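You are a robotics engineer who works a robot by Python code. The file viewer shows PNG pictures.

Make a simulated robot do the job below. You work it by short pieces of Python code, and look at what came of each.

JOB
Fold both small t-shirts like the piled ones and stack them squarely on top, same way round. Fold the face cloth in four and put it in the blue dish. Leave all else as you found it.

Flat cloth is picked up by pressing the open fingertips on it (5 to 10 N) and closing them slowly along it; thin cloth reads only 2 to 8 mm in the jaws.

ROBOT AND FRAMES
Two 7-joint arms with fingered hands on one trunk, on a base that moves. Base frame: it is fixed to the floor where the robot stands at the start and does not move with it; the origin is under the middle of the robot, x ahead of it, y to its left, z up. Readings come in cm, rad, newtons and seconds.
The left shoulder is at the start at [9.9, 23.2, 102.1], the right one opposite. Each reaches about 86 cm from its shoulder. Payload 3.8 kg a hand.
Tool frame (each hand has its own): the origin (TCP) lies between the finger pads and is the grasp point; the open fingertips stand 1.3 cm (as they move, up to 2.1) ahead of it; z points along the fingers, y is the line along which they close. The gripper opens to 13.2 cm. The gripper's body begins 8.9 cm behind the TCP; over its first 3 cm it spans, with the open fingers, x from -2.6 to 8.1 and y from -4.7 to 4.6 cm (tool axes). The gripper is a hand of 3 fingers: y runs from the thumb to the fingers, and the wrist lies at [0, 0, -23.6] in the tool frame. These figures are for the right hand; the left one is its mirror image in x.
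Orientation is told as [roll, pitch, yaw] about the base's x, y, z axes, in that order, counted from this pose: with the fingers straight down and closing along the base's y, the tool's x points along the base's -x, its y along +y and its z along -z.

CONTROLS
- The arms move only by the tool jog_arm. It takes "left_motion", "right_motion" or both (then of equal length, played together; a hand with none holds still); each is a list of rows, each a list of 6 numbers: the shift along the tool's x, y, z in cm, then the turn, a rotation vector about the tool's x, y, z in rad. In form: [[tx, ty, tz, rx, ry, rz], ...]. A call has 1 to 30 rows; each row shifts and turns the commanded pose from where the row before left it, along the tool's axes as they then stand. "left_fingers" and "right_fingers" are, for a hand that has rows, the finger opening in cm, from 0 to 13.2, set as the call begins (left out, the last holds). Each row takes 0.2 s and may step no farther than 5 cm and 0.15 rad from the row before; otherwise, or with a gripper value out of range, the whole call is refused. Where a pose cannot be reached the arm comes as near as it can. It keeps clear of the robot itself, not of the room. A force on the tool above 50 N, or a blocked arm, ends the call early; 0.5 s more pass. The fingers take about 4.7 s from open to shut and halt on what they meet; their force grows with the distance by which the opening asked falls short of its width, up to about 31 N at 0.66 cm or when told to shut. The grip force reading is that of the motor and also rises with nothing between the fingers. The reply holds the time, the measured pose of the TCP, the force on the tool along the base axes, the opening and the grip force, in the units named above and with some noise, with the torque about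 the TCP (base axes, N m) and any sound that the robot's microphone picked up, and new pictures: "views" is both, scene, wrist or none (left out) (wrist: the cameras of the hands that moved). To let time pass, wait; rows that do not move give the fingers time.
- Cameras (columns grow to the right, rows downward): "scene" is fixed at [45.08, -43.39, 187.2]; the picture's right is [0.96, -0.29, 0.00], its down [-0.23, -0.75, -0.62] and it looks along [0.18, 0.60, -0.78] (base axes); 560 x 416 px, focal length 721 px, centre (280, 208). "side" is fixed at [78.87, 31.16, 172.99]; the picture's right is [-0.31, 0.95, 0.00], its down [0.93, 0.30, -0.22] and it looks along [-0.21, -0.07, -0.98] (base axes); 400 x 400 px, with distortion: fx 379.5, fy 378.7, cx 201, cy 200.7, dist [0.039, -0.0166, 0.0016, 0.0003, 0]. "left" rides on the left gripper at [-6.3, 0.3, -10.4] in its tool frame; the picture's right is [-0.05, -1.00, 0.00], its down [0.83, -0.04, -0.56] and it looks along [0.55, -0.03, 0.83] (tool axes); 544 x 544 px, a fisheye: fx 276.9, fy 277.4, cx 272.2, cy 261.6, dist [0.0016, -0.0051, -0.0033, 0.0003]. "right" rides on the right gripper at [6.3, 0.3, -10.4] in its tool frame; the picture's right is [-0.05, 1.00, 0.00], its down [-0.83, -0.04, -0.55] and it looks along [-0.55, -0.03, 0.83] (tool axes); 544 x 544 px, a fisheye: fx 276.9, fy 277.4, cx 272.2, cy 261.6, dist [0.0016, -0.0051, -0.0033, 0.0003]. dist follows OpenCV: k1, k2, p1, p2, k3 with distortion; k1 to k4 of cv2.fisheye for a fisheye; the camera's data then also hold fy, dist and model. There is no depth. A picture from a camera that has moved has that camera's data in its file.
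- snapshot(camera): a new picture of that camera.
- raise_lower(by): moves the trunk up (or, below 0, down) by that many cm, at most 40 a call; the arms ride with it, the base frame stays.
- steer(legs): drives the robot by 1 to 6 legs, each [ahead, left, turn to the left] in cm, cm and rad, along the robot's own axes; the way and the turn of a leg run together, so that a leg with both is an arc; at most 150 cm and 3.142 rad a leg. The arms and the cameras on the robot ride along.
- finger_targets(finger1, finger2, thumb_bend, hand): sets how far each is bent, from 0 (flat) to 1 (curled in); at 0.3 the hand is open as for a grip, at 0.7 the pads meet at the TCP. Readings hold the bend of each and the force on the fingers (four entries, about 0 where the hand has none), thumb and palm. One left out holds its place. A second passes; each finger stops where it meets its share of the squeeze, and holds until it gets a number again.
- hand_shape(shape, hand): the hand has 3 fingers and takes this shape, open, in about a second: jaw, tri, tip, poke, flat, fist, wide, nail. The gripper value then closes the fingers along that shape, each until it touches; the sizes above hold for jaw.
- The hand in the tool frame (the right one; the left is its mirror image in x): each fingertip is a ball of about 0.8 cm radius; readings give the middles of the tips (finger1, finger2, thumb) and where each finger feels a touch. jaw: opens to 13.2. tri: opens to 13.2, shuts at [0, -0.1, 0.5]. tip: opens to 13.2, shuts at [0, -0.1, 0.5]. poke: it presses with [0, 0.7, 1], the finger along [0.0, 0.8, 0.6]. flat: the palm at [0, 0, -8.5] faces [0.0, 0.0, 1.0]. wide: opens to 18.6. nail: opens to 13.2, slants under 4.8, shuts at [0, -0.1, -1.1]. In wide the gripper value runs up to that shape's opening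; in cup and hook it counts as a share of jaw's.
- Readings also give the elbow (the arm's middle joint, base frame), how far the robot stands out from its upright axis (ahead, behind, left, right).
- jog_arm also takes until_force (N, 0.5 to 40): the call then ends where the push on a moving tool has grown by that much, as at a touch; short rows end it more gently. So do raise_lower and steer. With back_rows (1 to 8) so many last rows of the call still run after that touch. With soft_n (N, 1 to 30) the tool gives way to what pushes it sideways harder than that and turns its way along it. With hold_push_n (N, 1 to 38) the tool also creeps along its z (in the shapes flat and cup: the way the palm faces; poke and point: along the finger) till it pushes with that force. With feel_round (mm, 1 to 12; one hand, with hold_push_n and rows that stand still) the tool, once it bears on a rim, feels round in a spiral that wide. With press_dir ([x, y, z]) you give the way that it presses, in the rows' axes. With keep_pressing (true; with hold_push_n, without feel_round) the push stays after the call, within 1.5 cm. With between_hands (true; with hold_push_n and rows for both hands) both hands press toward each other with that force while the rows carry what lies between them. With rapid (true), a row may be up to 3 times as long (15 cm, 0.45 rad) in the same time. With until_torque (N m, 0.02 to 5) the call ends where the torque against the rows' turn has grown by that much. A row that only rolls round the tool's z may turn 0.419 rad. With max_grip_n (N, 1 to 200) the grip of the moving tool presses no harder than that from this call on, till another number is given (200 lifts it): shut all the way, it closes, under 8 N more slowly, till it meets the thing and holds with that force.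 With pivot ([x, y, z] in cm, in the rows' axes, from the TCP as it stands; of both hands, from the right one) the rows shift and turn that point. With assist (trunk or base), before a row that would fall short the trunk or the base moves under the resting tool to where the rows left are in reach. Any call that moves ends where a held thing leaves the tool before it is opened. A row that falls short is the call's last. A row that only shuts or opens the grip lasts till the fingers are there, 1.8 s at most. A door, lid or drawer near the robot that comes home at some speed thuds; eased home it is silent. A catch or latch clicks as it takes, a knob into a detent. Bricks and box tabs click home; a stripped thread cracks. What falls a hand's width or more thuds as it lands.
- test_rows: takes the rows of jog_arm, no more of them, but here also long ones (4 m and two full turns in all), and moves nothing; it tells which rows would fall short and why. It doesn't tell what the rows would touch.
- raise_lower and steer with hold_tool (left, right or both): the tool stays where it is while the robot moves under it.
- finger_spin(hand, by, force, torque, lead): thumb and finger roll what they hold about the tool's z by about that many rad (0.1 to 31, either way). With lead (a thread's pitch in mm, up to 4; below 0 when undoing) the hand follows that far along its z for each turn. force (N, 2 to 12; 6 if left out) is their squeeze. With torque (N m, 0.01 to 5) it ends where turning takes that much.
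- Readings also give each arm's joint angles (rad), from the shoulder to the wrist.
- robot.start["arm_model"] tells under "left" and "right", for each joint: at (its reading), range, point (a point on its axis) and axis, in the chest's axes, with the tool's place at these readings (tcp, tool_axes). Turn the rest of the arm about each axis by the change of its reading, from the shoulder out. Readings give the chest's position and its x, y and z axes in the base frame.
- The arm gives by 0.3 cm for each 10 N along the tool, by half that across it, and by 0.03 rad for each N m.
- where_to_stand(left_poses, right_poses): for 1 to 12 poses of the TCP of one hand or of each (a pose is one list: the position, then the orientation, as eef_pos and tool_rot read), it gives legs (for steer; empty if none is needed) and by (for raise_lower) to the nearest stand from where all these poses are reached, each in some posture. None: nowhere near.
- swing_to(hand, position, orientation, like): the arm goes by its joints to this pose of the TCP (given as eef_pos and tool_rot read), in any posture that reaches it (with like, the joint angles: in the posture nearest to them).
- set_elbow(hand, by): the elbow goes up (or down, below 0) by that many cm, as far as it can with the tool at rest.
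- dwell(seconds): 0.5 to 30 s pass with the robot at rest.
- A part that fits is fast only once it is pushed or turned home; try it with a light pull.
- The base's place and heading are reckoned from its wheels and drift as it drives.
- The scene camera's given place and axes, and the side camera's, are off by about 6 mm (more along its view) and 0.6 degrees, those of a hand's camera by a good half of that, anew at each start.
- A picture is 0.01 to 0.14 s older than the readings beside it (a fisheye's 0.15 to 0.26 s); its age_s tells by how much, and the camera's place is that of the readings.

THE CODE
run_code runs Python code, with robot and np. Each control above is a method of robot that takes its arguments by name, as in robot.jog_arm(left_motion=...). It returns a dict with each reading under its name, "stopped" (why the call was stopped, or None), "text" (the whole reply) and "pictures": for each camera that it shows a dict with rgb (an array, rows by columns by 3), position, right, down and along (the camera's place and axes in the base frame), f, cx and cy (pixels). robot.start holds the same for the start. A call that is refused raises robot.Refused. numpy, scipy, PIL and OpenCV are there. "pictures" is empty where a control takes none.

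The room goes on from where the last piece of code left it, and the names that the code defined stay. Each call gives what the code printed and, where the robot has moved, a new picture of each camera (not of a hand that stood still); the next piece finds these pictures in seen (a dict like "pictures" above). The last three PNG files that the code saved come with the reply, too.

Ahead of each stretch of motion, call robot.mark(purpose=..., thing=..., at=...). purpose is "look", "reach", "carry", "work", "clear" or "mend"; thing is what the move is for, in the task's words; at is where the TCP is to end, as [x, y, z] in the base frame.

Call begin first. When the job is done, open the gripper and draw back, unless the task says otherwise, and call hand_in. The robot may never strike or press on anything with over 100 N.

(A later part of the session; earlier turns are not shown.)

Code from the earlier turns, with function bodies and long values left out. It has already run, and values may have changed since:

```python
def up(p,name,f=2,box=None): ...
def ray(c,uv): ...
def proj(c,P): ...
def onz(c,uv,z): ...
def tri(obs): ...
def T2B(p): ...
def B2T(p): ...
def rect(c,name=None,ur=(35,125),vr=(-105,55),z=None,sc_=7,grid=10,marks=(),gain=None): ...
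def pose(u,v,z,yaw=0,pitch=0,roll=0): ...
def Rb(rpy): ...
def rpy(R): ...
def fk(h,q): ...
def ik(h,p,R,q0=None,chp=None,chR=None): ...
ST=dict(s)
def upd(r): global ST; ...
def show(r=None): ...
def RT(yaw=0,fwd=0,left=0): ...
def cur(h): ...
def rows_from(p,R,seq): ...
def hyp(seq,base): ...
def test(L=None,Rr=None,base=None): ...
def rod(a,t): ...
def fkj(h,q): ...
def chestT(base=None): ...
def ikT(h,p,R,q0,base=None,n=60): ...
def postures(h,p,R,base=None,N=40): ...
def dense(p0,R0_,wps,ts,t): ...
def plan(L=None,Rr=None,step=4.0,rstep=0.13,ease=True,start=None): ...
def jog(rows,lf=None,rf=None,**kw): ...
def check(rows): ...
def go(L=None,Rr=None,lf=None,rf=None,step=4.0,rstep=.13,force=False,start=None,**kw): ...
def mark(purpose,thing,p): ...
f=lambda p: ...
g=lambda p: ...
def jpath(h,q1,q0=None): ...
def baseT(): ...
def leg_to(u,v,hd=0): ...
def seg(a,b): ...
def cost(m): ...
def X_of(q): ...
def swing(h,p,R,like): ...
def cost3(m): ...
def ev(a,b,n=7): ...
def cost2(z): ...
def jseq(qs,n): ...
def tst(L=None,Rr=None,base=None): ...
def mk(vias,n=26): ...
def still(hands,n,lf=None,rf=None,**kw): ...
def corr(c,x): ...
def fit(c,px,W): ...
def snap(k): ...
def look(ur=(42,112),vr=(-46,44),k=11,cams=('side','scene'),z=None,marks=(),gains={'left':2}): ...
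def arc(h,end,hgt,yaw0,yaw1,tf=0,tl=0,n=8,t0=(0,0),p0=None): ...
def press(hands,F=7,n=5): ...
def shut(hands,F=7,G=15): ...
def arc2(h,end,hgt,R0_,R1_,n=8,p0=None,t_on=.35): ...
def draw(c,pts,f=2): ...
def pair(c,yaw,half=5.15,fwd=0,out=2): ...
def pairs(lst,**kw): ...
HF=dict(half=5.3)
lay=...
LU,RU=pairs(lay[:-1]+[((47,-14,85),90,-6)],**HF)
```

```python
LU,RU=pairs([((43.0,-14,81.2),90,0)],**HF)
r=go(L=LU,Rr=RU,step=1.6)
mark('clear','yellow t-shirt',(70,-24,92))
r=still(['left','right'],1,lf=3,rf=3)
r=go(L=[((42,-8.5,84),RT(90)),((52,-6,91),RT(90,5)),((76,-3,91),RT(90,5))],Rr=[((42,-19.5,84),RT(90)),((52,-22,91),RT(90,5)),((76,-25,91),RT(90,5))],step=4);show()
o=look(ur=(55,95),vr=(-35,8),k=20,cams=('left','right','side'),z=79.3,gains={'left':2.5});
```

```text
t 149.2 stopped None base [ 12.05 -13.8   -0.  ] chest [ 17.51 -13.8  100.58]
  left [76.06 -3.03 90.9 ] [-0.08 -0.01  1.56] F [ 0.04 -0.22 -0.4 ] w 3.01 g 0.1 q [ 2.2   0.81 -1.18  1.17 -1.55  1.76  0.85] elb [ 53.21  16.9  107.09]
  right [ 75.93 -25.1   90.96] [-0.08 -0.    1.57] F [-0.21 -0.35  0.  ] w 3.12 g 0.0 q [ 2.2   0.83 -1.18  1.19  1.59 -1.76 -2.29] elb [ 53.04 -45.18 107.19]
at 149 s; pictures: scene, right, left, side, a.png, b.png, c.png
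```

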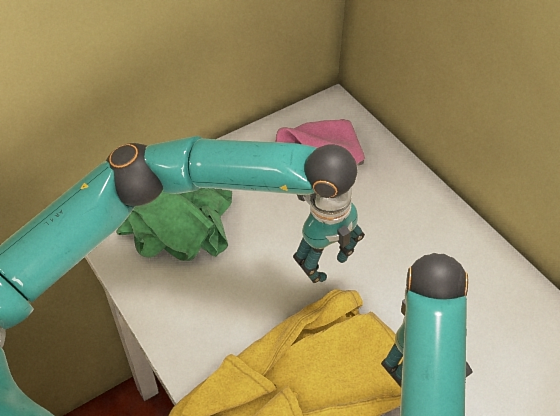

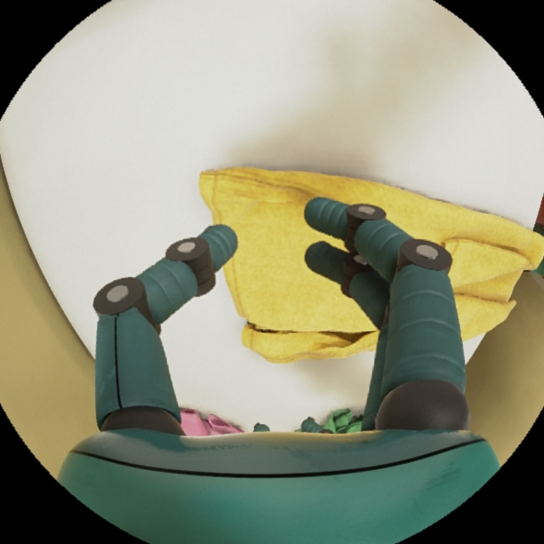

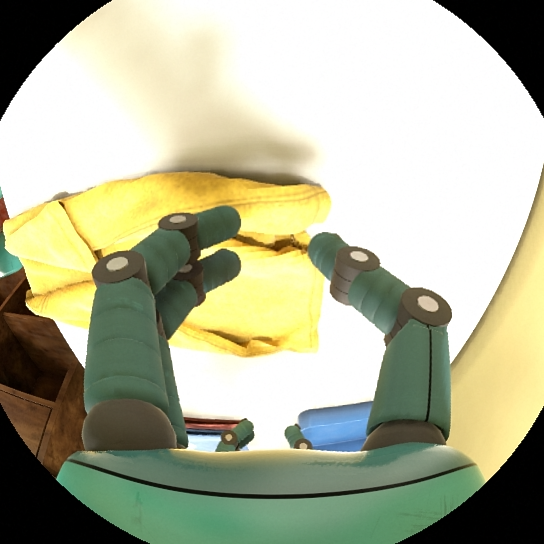

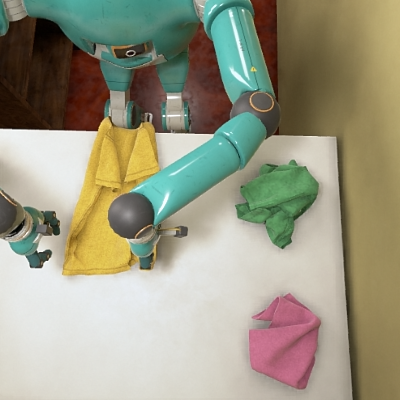

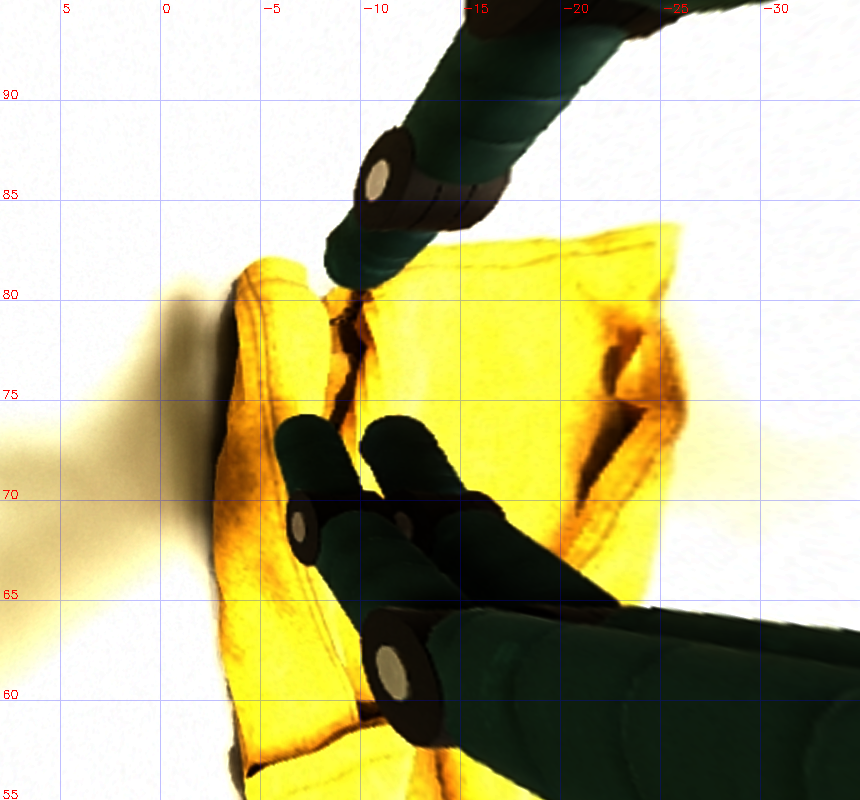

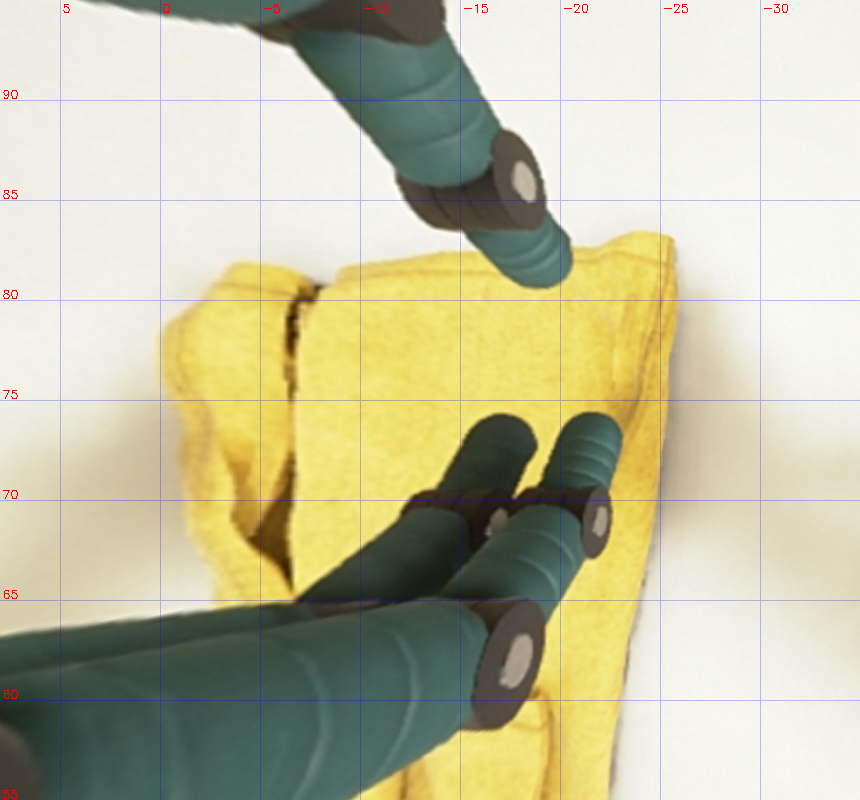

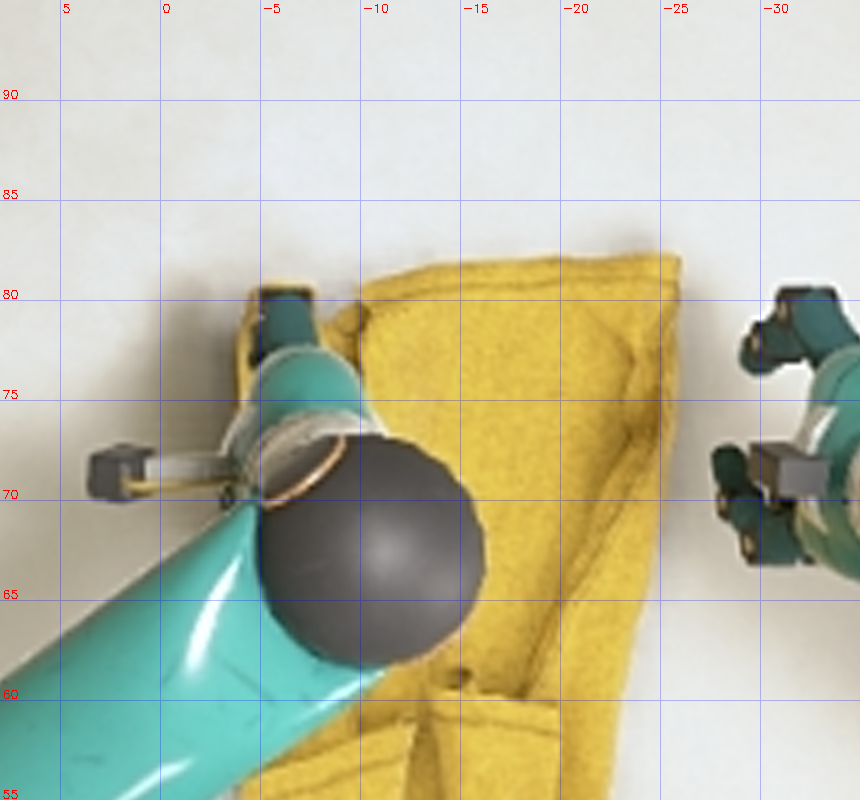

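```python
mark('reach','yellow t-shirt',(79,-24.2,79.8))
L=[((78,-3.8,88),RT(135)),((78.5,-4.9,85),RT(178)),((78.5,-4.9,81.3),RT(180))]
Rr=[((78,-25,87),RT(45)),((79.2,-24.2,83.5),RT(2)),((79.2,-24.2,80.3),RT(0))]
r=go(L=L,Rr=Rr,lf=3.5,rf=3.2,step=2.2,rstep=.14);show()
press(['right'],7);
up(snap('right'),'a.png',2.5,(110,110,440,410));up(snap('left'),'b.png',2.5,(110,110,440,410))
```

```text
t 152.6 stopped None base [ 12.05 -13.76  -0.  ] chest [ 17.51 -13.76 100.7 ]
  left [78.53 -4.94 81.39] [-0.    0.01 -3.14] F [ 0.27 -0.5   0.1 ] w 3.39 g 0.0 q [ 2.11  0.65 -1.27  0.93 -1.57  1.64  2.31] elb [ 54.48  12.76 102.9 ]
  right [ 79.27 -24.14  80.28] [ 0.    0.   -0.01] F [-0.1   0.03 -0.3 ] w 3.23 g 0.1 q [ 2.08  0.65 -1.23  0.88  1.54 -1.64 -0.88] elb [ 54.41 -40.58 102.  ]
at 154 s; pictures: scene, right, left, side, a.png, b.png
```

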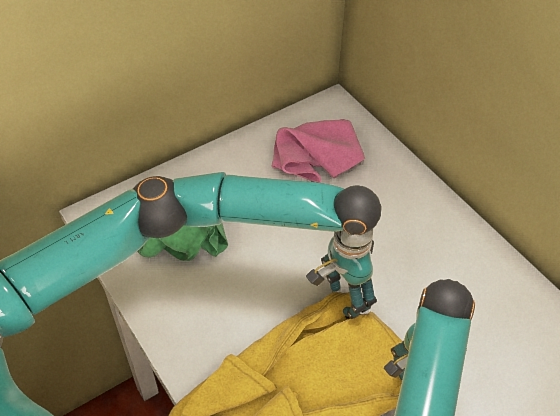

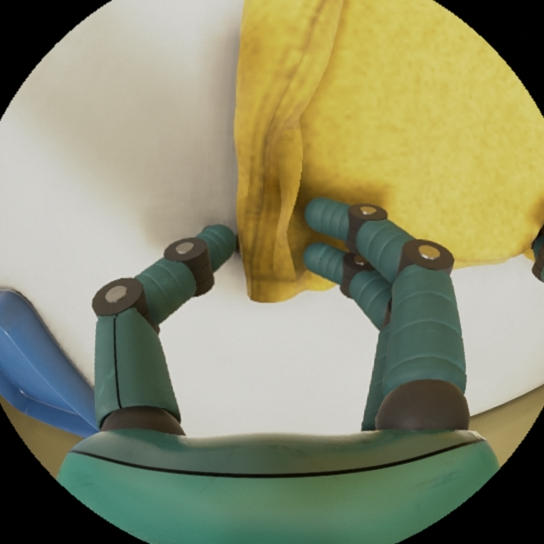

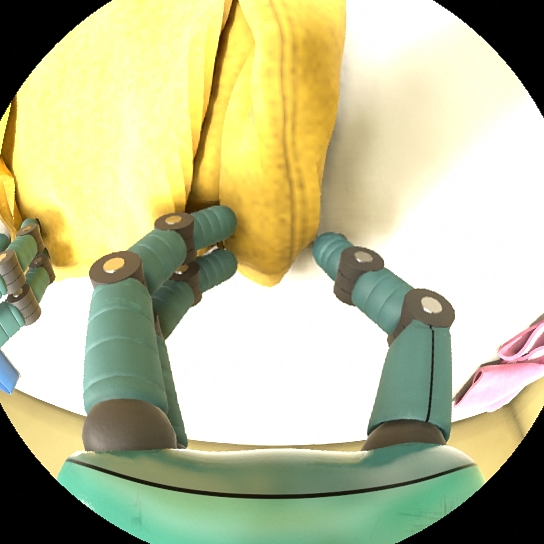

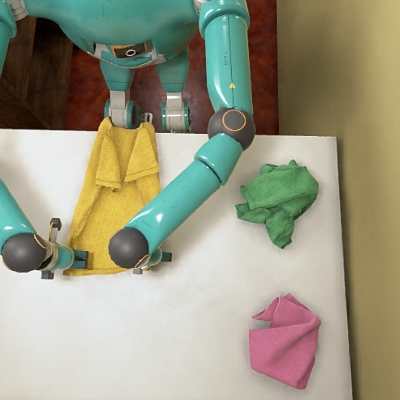

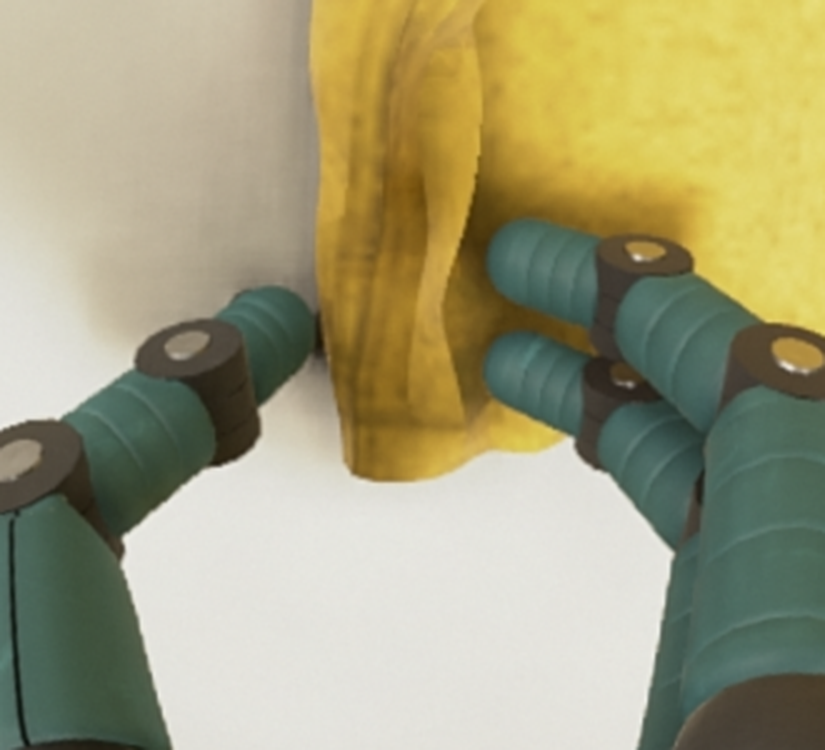

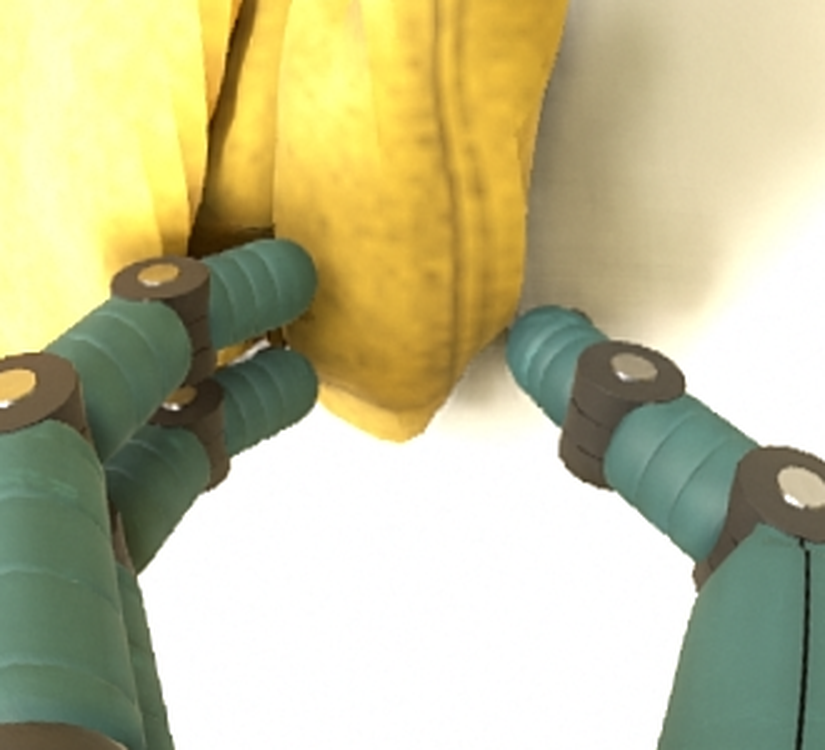

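```python
r=still(['left','right'],2,lf=0,rf=0,max_grip_n=15);show();print(ST['left_fingertips'],ST['right_fingertips'])
mark('work','yellow t-shirt',(80,-27.5,82))
r=go(L=[((79,-4,83.5),RT(180)),((80,-1.5,83),RT(180,0,-10))],Rr=[((79.5,-24.8,83),RT(0)),((80,-27,83),RT(0,0,10))],step=1.2,until_force=3);show()
o=look(ur=(35,95),vr=(-40,12),k=14,cams=('side',));
```

```text
t 156.9 stopped None base [ 11.99 -13.77  -0.  ] chest [ 17.45 -13.78 100.71]
  left [78.52 -4.98 81.37] [ 0.    0.01 -3.14] F [ 0.24 -0.59  0.  ] w 0.0 g 15.6 q [ 2.11  0.65 -1.27  0.92 -1.57  1.64  2.31] elb [ 54.46  12.67 102.9 ]
  right [ 79.27 -24.04  79.87] [ 0.01 -0.   -0.  ] F [-0.42  1.38  7.2 ] w 0.0 g 15.3 q [ 2.07  0.65 -1.23  0.89  1.53 -1.63 -0.88] elb [ 54.39 -40.69 101.69]
[[-1.19, 0.53, 0.62], [1.18, 0.44, 0.68], [-0.03, -0.77, 0.48]] [[1.2, 0.88, 0.46], [-1.25, 0.8, 0.59], [0.11, -0.66, 0.48]]
t 159.8 stopped None base [ 12.04 -13.78  -0.  ] chest [ 17.5  -13.78 100.71]
  left [80.12 -1.43 82.97] [ 0.18  0.   -3.14] F [ 0.15 -0.88 -0.4 ] w 0.0 g 14.5 q [ 2.06  0.77 -1.17  0.9  -1.48  1.59  2.17] elb [ 53.77  16.72 102.68]
  right [ 80.03 -27.13  82.57] [ 0.17  0.   -0.  ] F [-0.49  0.46 -0.5 ] w 0.0 g 15.3 q [ 2.03  0.78 -1.12  0.91  1.62 -1.62 -0.98] elb [ 53.7  -44.75 101.92]
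at 160 s; pictures: scene, right, left, side, a.png
```

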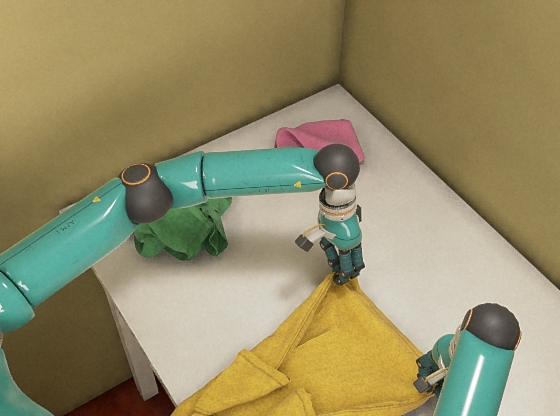

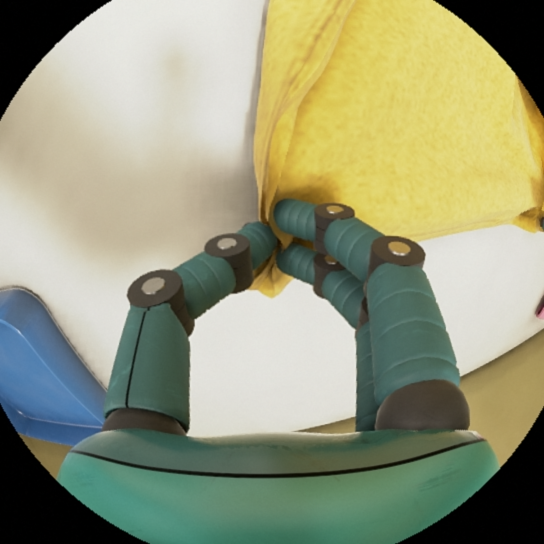

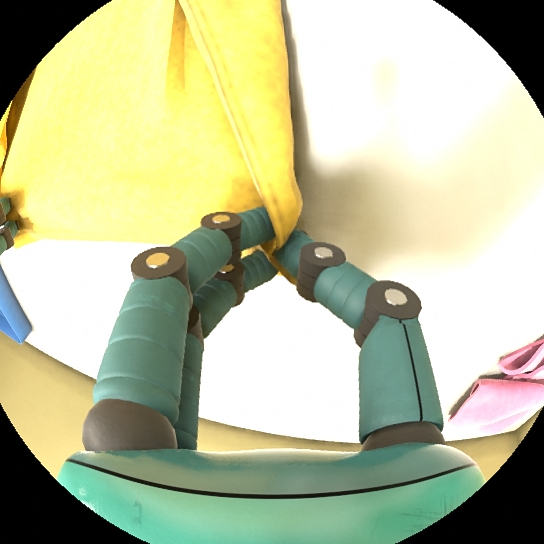

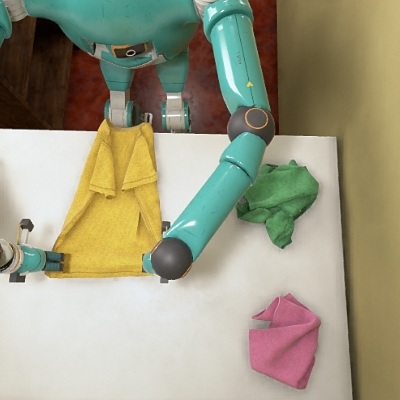

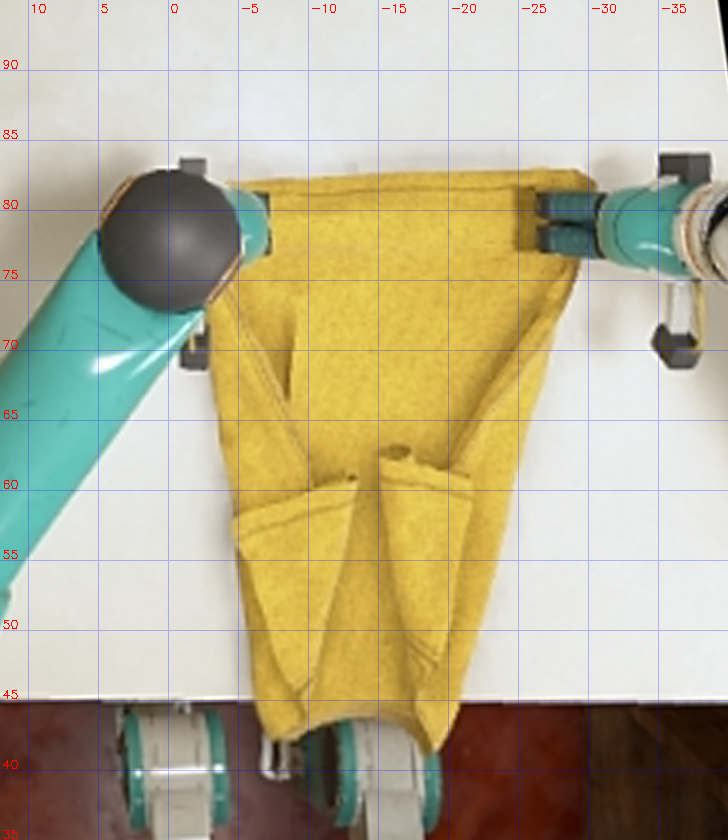

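```python
r=go(L=[((80,-0.4,82),RT(180,0,-12))],Rr=[((80,-27.9,81.6),RT(0,0,15))],step=.5,until_force=2.5);show()
mark('work','yellow t-shirt',(80,-11,81))
r=go(L=arc2('left',(80,-11.0,81.0),4.0,cur('left')[1],RT(180,0,20),n=6,t_on=.1),step=1.6);show()
o=look(ur=(35,95),vr=(-40,12),k=14,cams=('side','scene'));
```

```text
t 161.3 stopped None base [ 12.04 -13.8   -0.  ] chest [ 17.5  -13.8  100.71]
  left [79.95 -0.42 81.96] [ 0.2  -0.   -3.14] F [-0.19 -0.99 -0.4 ] w 0.0 g 15.5 q [ 2.03  0.8  -1.16  0.93 -1.46  1.57  2.15] elb [ 53.53  17.96 102.  ]
  right [ 79.95 -27.88  81.67] [ 0.26 -0.    0.01] F [-0.24  0.59 -0.4 ] w 0.0 g 14.9 q [ 1.97  0.82 -1.07  0.95  1.66 -1.57 -1.01] elb [ 53.19 -46.79 100.71]
left hand would fall short: row 8, 9, 10 (row 8: the arm is stretched; short by 1.6 cm and 0.07 rad; no clear posture reaches the last pose from here; it does with the base 10.0 cm ahead and 0.0 to the left; it does with the tool turned by [0.14, -0.471, -0.175] rad about the base axes; with assist the robot looks for a place from which the rows are in reach)
Traceback (most recent call last):
  File "code65", line 4, in <module>
    r=go(L=arc2('left',(80,-11.0,81.0),4.0,cur('left')[1],RT(180,0,20),n=6,t_on=.1),step=1.6);show()
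  File "code10", line 52, in go
    if not force: raise RuntimeError('would fall short')
                  ^^^^^^^^^^^^^^^^^^^^^^^^^^^^^^^^^^^^^^
RuntimeError: would fall short
at 162 s; pictures: scene, right, left, side
```

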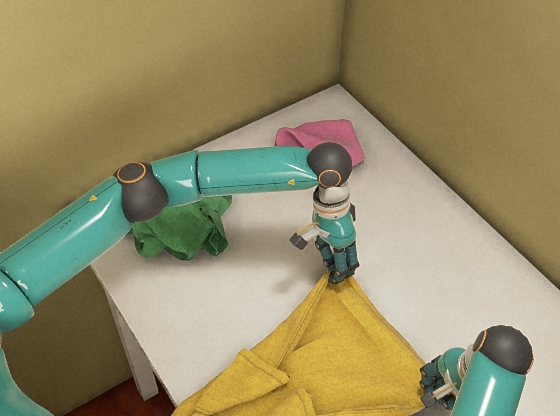

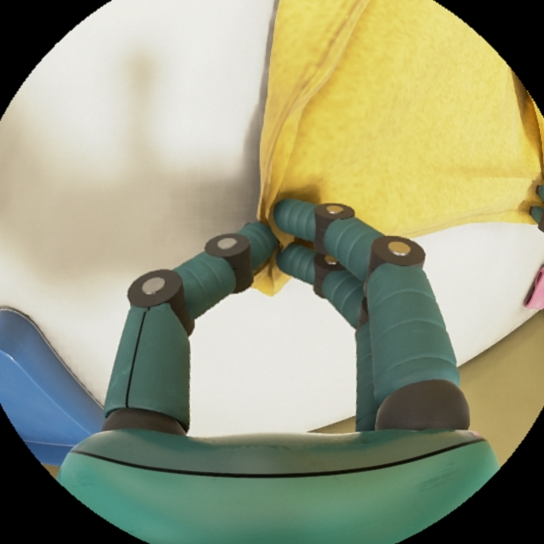

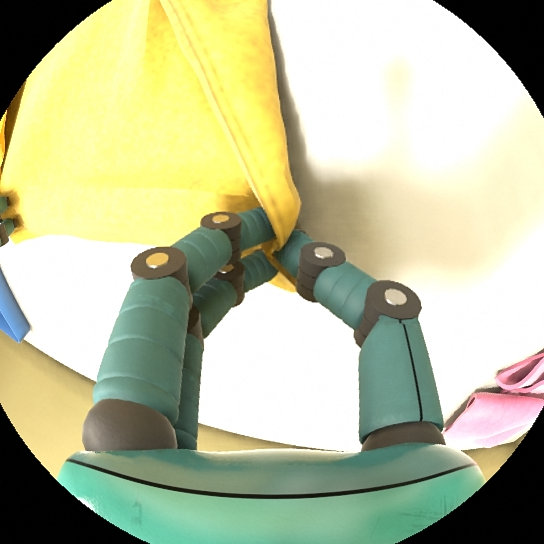

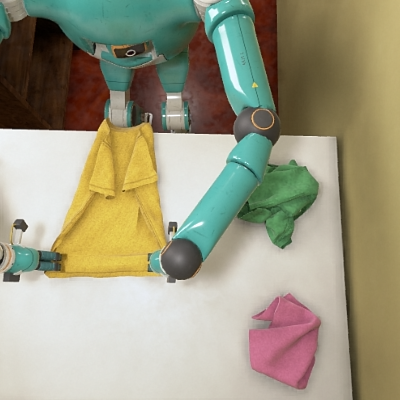

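```python
r=go(L=arc2('left',(79.8,-11.0,81.2),4.0,cur('left')[1],RT(180,14,18),n=6,t_on=.05),step=1.6);show()
o=look(ur=(35,95),vr=(-40,12),k=14,cams=('side','scene'));
```

```text
t 164.0 stopped None base [ 12.04 -13.79  -0.  ] chest [ 17.5  -13.79 100.71]
  left [ 79.87 -10.98  81.27] [-0.32  0.24 -3.17] F [ 0.85 -0.99 -0.2 ] w 0.0 g 14.8 q [ 2.21  0.39 -1.45  0.85 -1.81  1.64  2.5 ] elb [ 54.06   3.79 103.7 ]
  right [ 79.95 -27.87  81.67] [ 0.26 -0.    0.01] F [-0.16  0.15 -0.5 ] w 0.0 g 14.5 q [ 1.97  0.82 -1.07  0.95  1.66 -1.57 -1.01] elb [ 53.19 -46.79 100.71]
at 164 s; pictures: scene, left, side, a.png, b.png
```

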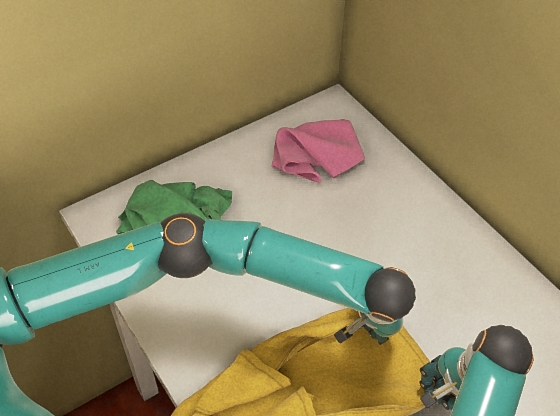

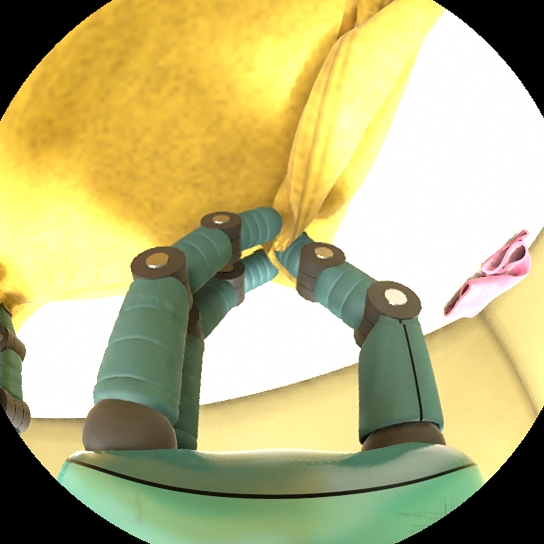

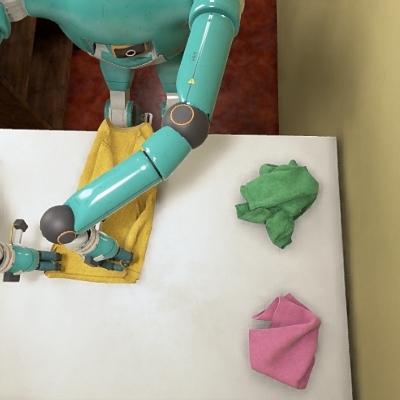

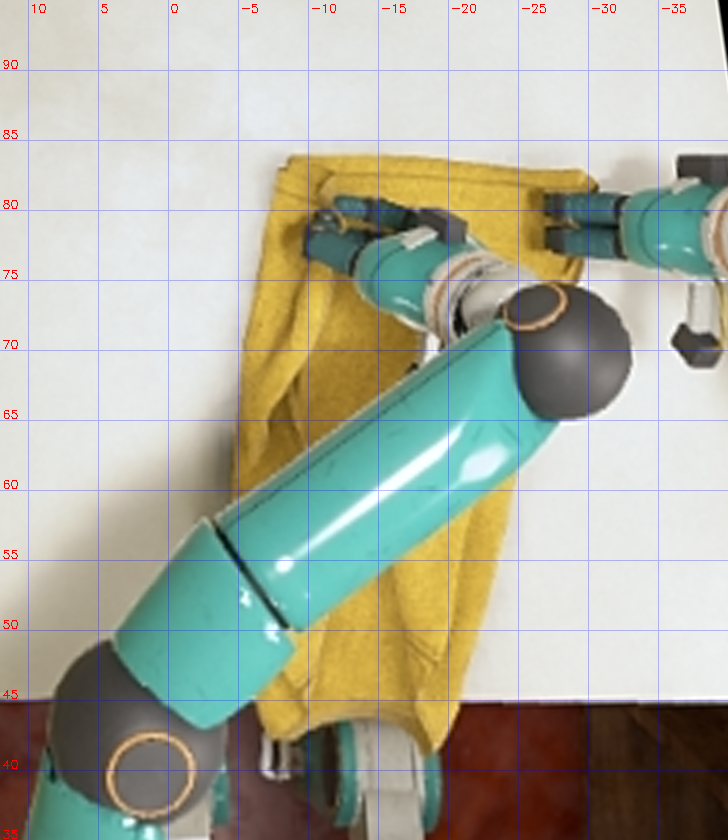

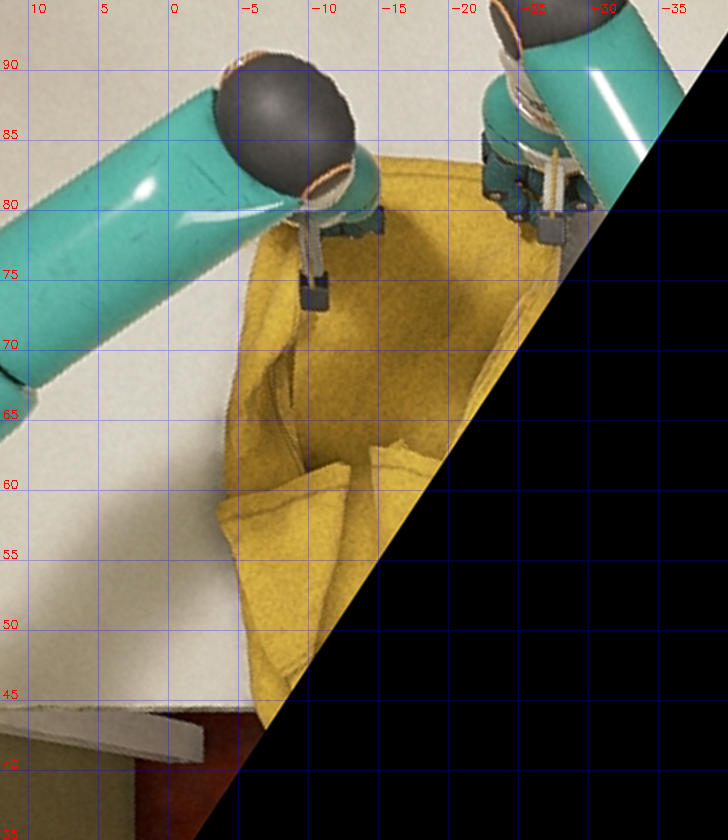

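```python
r=still(['left'],1,lf=3)
mark('work','yellow t-shirt',(79.8,-18.5,81.2))
AR=arc2('right',(79.8,-18.6,81.2),3.5,cur('right')[1],RT(0,14,-18),n=6,t_on=.05);pR,RR=cur('right')
L=[((79.8,-12,84),RT(180,12,12)),((78.5,-7,87),RT(170,8,0))]+[((78.5,-7+1.2*k,87+.5*k),RT(170-12*k,8-k,0)) for k in range(1,7)]
r=go(L=L,Rr=[(pR,RR),(pR,RR)]+AR,step=2.2);show()
o=look(ur=(35,95),vr=(-40,12),k=14,cams=('side','scene'));
```

```text
t 168.4 stopped None base [ 12.09 -13.77  -0.  ] chest [ 17.55 -13.77 100.41]
  left [78.48  0.17 89.97] [-0.04  0.01  1.71] F [ 0.25 -0.91 -0.5 ] w 3.09 g 0.0 q [ 2.21  0.8  -1.22  0.99 -1.54  1.76  0.83] elb [ 53.38  16.43 106.99]
  right [ 79.8  -18.54  81.22] [-0.32 -0.24  0.03] F [-0.29  0.09 -0.2 ] w 0.0 g 15.0 q [ 2.19  0.46 -1.39  0.94  1.28 -1.67 -0.64] elb [ 54.41 -33.69 103.09]
at 168 s; pictures: scene, right, left, side, a.png, b.png
```

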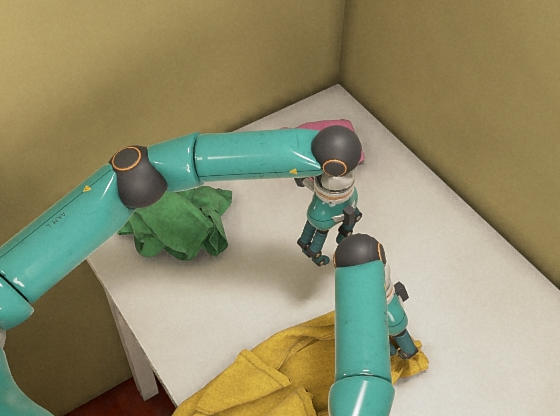

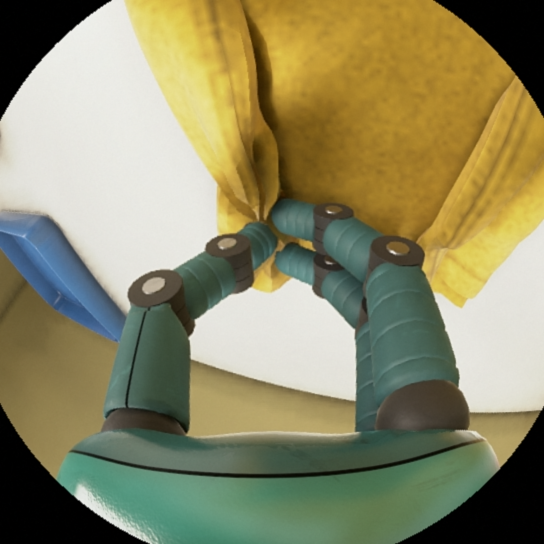

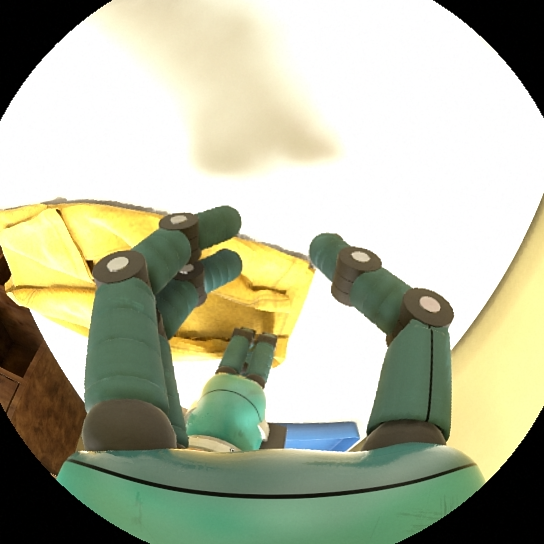

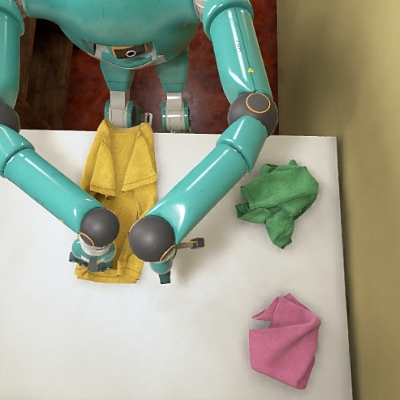

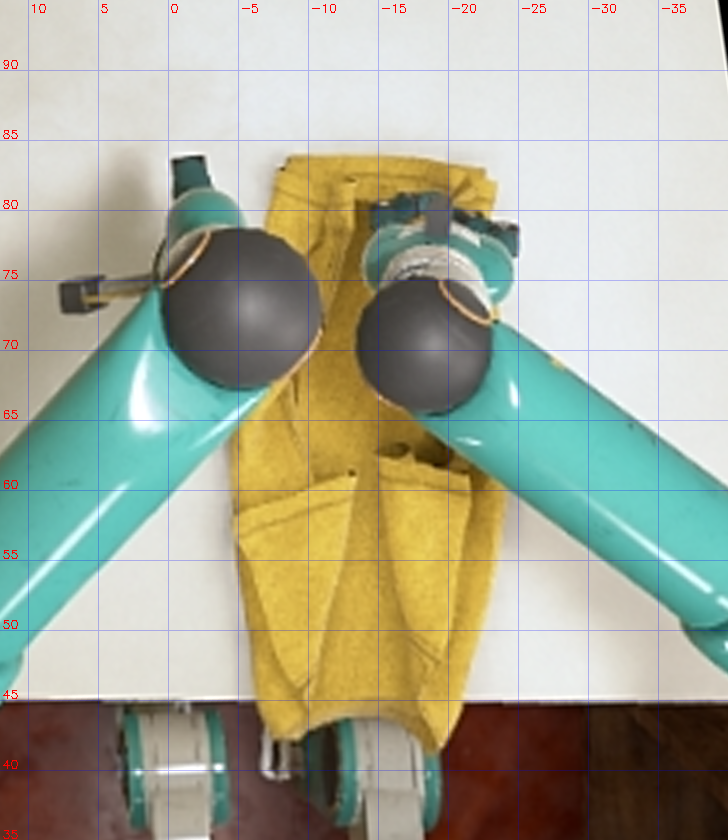

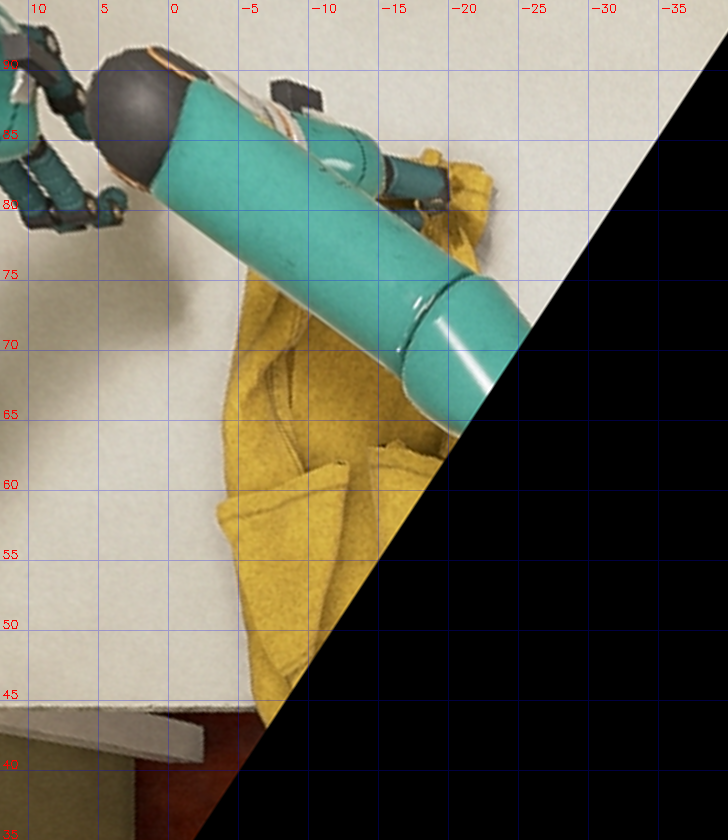

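```python
r=still(['right'],1,rf=3)
mark('work','yellow t-shirt',(63.5,-14.3,80.2))
r=go(Rr=[((79.5,-17.7,84.5),RT(0,10,-12))],step=2)
r=go(Rr=[((73,-15.5,87),RT(0,4,-4)),((64,-14.3,85),RT(0))],rf=13.2,step=1.0);show()
o=look(ur=(35,95),vr=(-40,12),k=14,cams=('side','right'));
```

```text
t 174.0 stopped None base [ 12.05 -13.78  -0.  ] chest [ 17.51 -13.78 100.69]
  left [78.46  0.19 89.89] [-0.04  0.01  1.71] F [ 0.34 -0.94  0.1 ] w 3.09 g 0.1 q [ 2.2   0.8  -1.22  0.99 -1.54  1.76  0.83] elb [ 53.31  16.55 107.09]
  right [ 63.97 -14.28  85.07] [-0.  0.  0.] F [-0.28 -0.23 -0.2 ] w 13.02 g 0.1 q [ 2.1   0.7  -1.15  1.56  1.63 -1.75 -0.24] elb [ 54.21 -41.99 103.5 ]
at 174 s; pictures: scene, right, side, a.png, b.png
```

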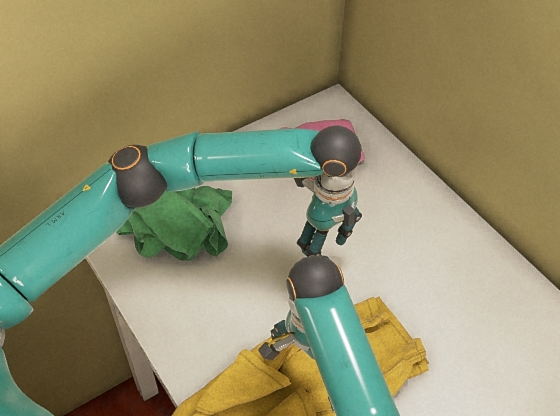

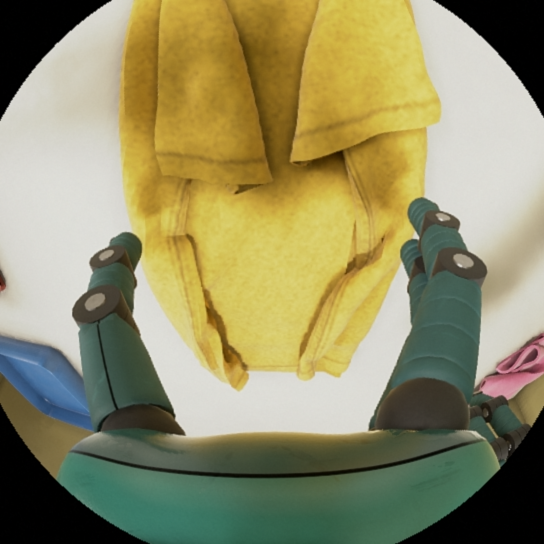

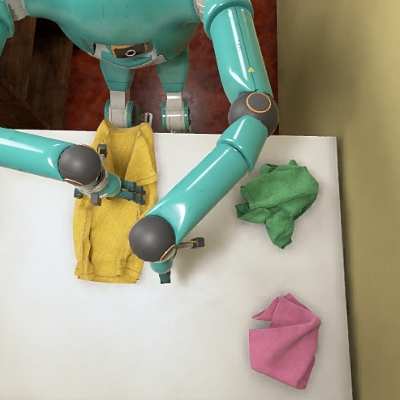

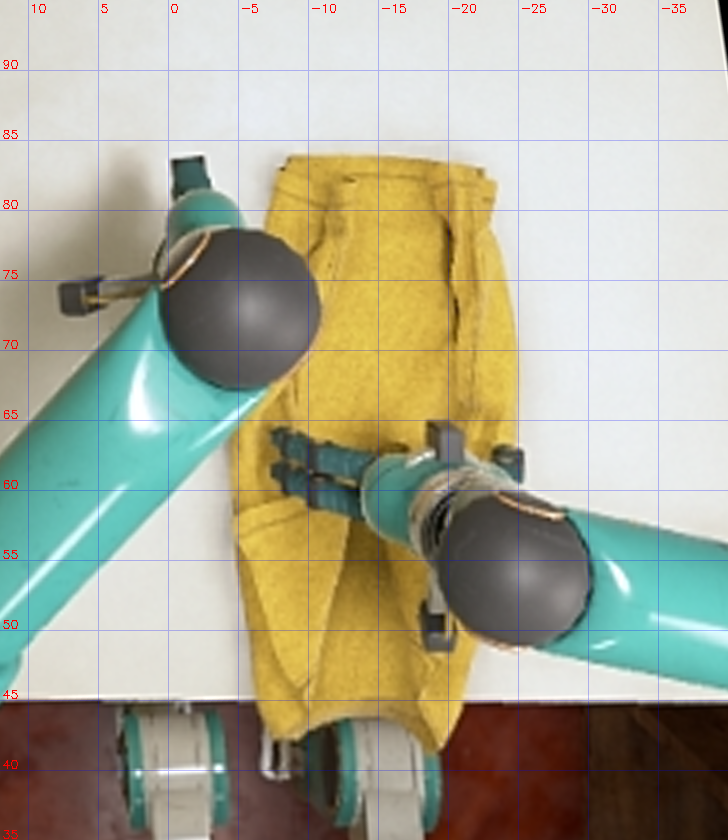

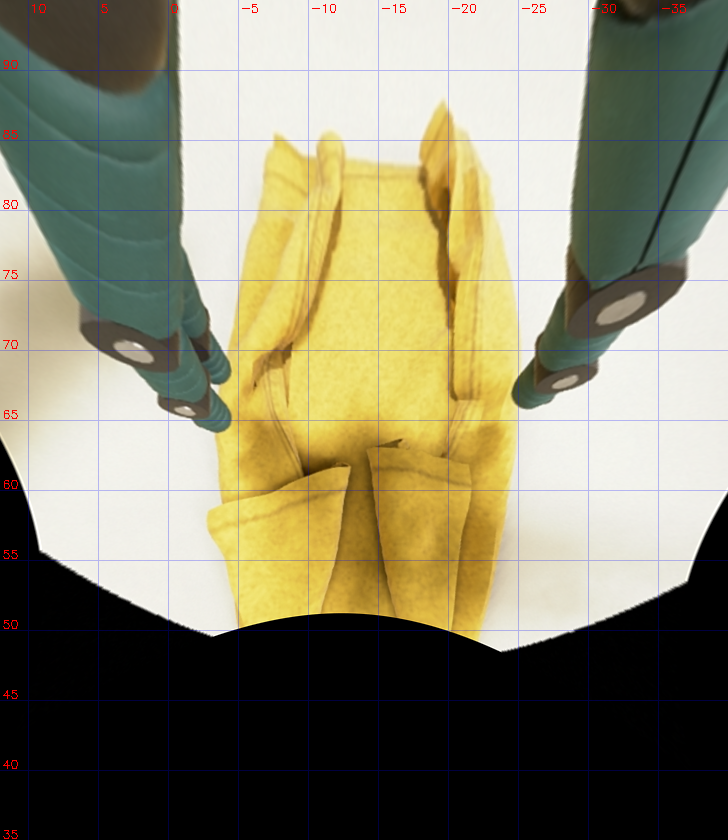

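```python
r=go(Rr=[((65.5,-14.75,80.3),RT(0))],step=1.8)
r=still(['right'],4,hold_push_n=2);show()
r=still(['right'],1,rf=8.5,hold_push_n=2);show()
o=look(ur=(35,95),vr=(-40,12),k=14,cams=('side','scene'));up(snap('right'),'c.png',2,(40,0,500,420))
```

```text
t 176.5 stopped None base [ 12.03 -13.78  -0.  ] chest [ 17.49 -13.79 100.69]
  left [78.44  0.19 89.91] [-0.04  0.01  1.71] F [ 0.34 -0.94 -0.2 ] w 3.09 g 0.1 q [ 2.2   0.8  -1.22  0.99 -1.54  1.76  0.83] elb [ 53.31  16.55 107.09]
  right [ 65.51 -14.77  80.03] [0. 0. 0.] F [-0.41  0.02  1.3 ] w 13.1 g 0.0 q [ 2.02  0.69 -1.18  1.53  1.55 -1.68 -0.29] elb [ 54.22 -42.31 100.7 ]
t 178.3 stopped None base [ 12.03 -13.77  -0.  ] chest [ 17.49 -13.78 100.69]
  left [78.44  0.2  89.91] [-0.04  0.01  1.71] F [ 0.34 -0.94 -0.2 ] w 3.09 g 0.1 q [ 2.2   0.8  -1.22  0.99 -1.54  1.76  0.83] elb [ 53.31  16.55 107.09]
  right [ 65.5  -14.75  80.04] [0. 0. 0.] F [-0.46  0.56  2.1 ] w 5.6 g 4.3 q [ 2.02  0.69 -1.18  1.53  1.55 -1.68 -0.29] elb [ 54.22 -42.31 100.7 ]
at 178 s; pictures: scene, right, side, a.png, b.png, c.png
```

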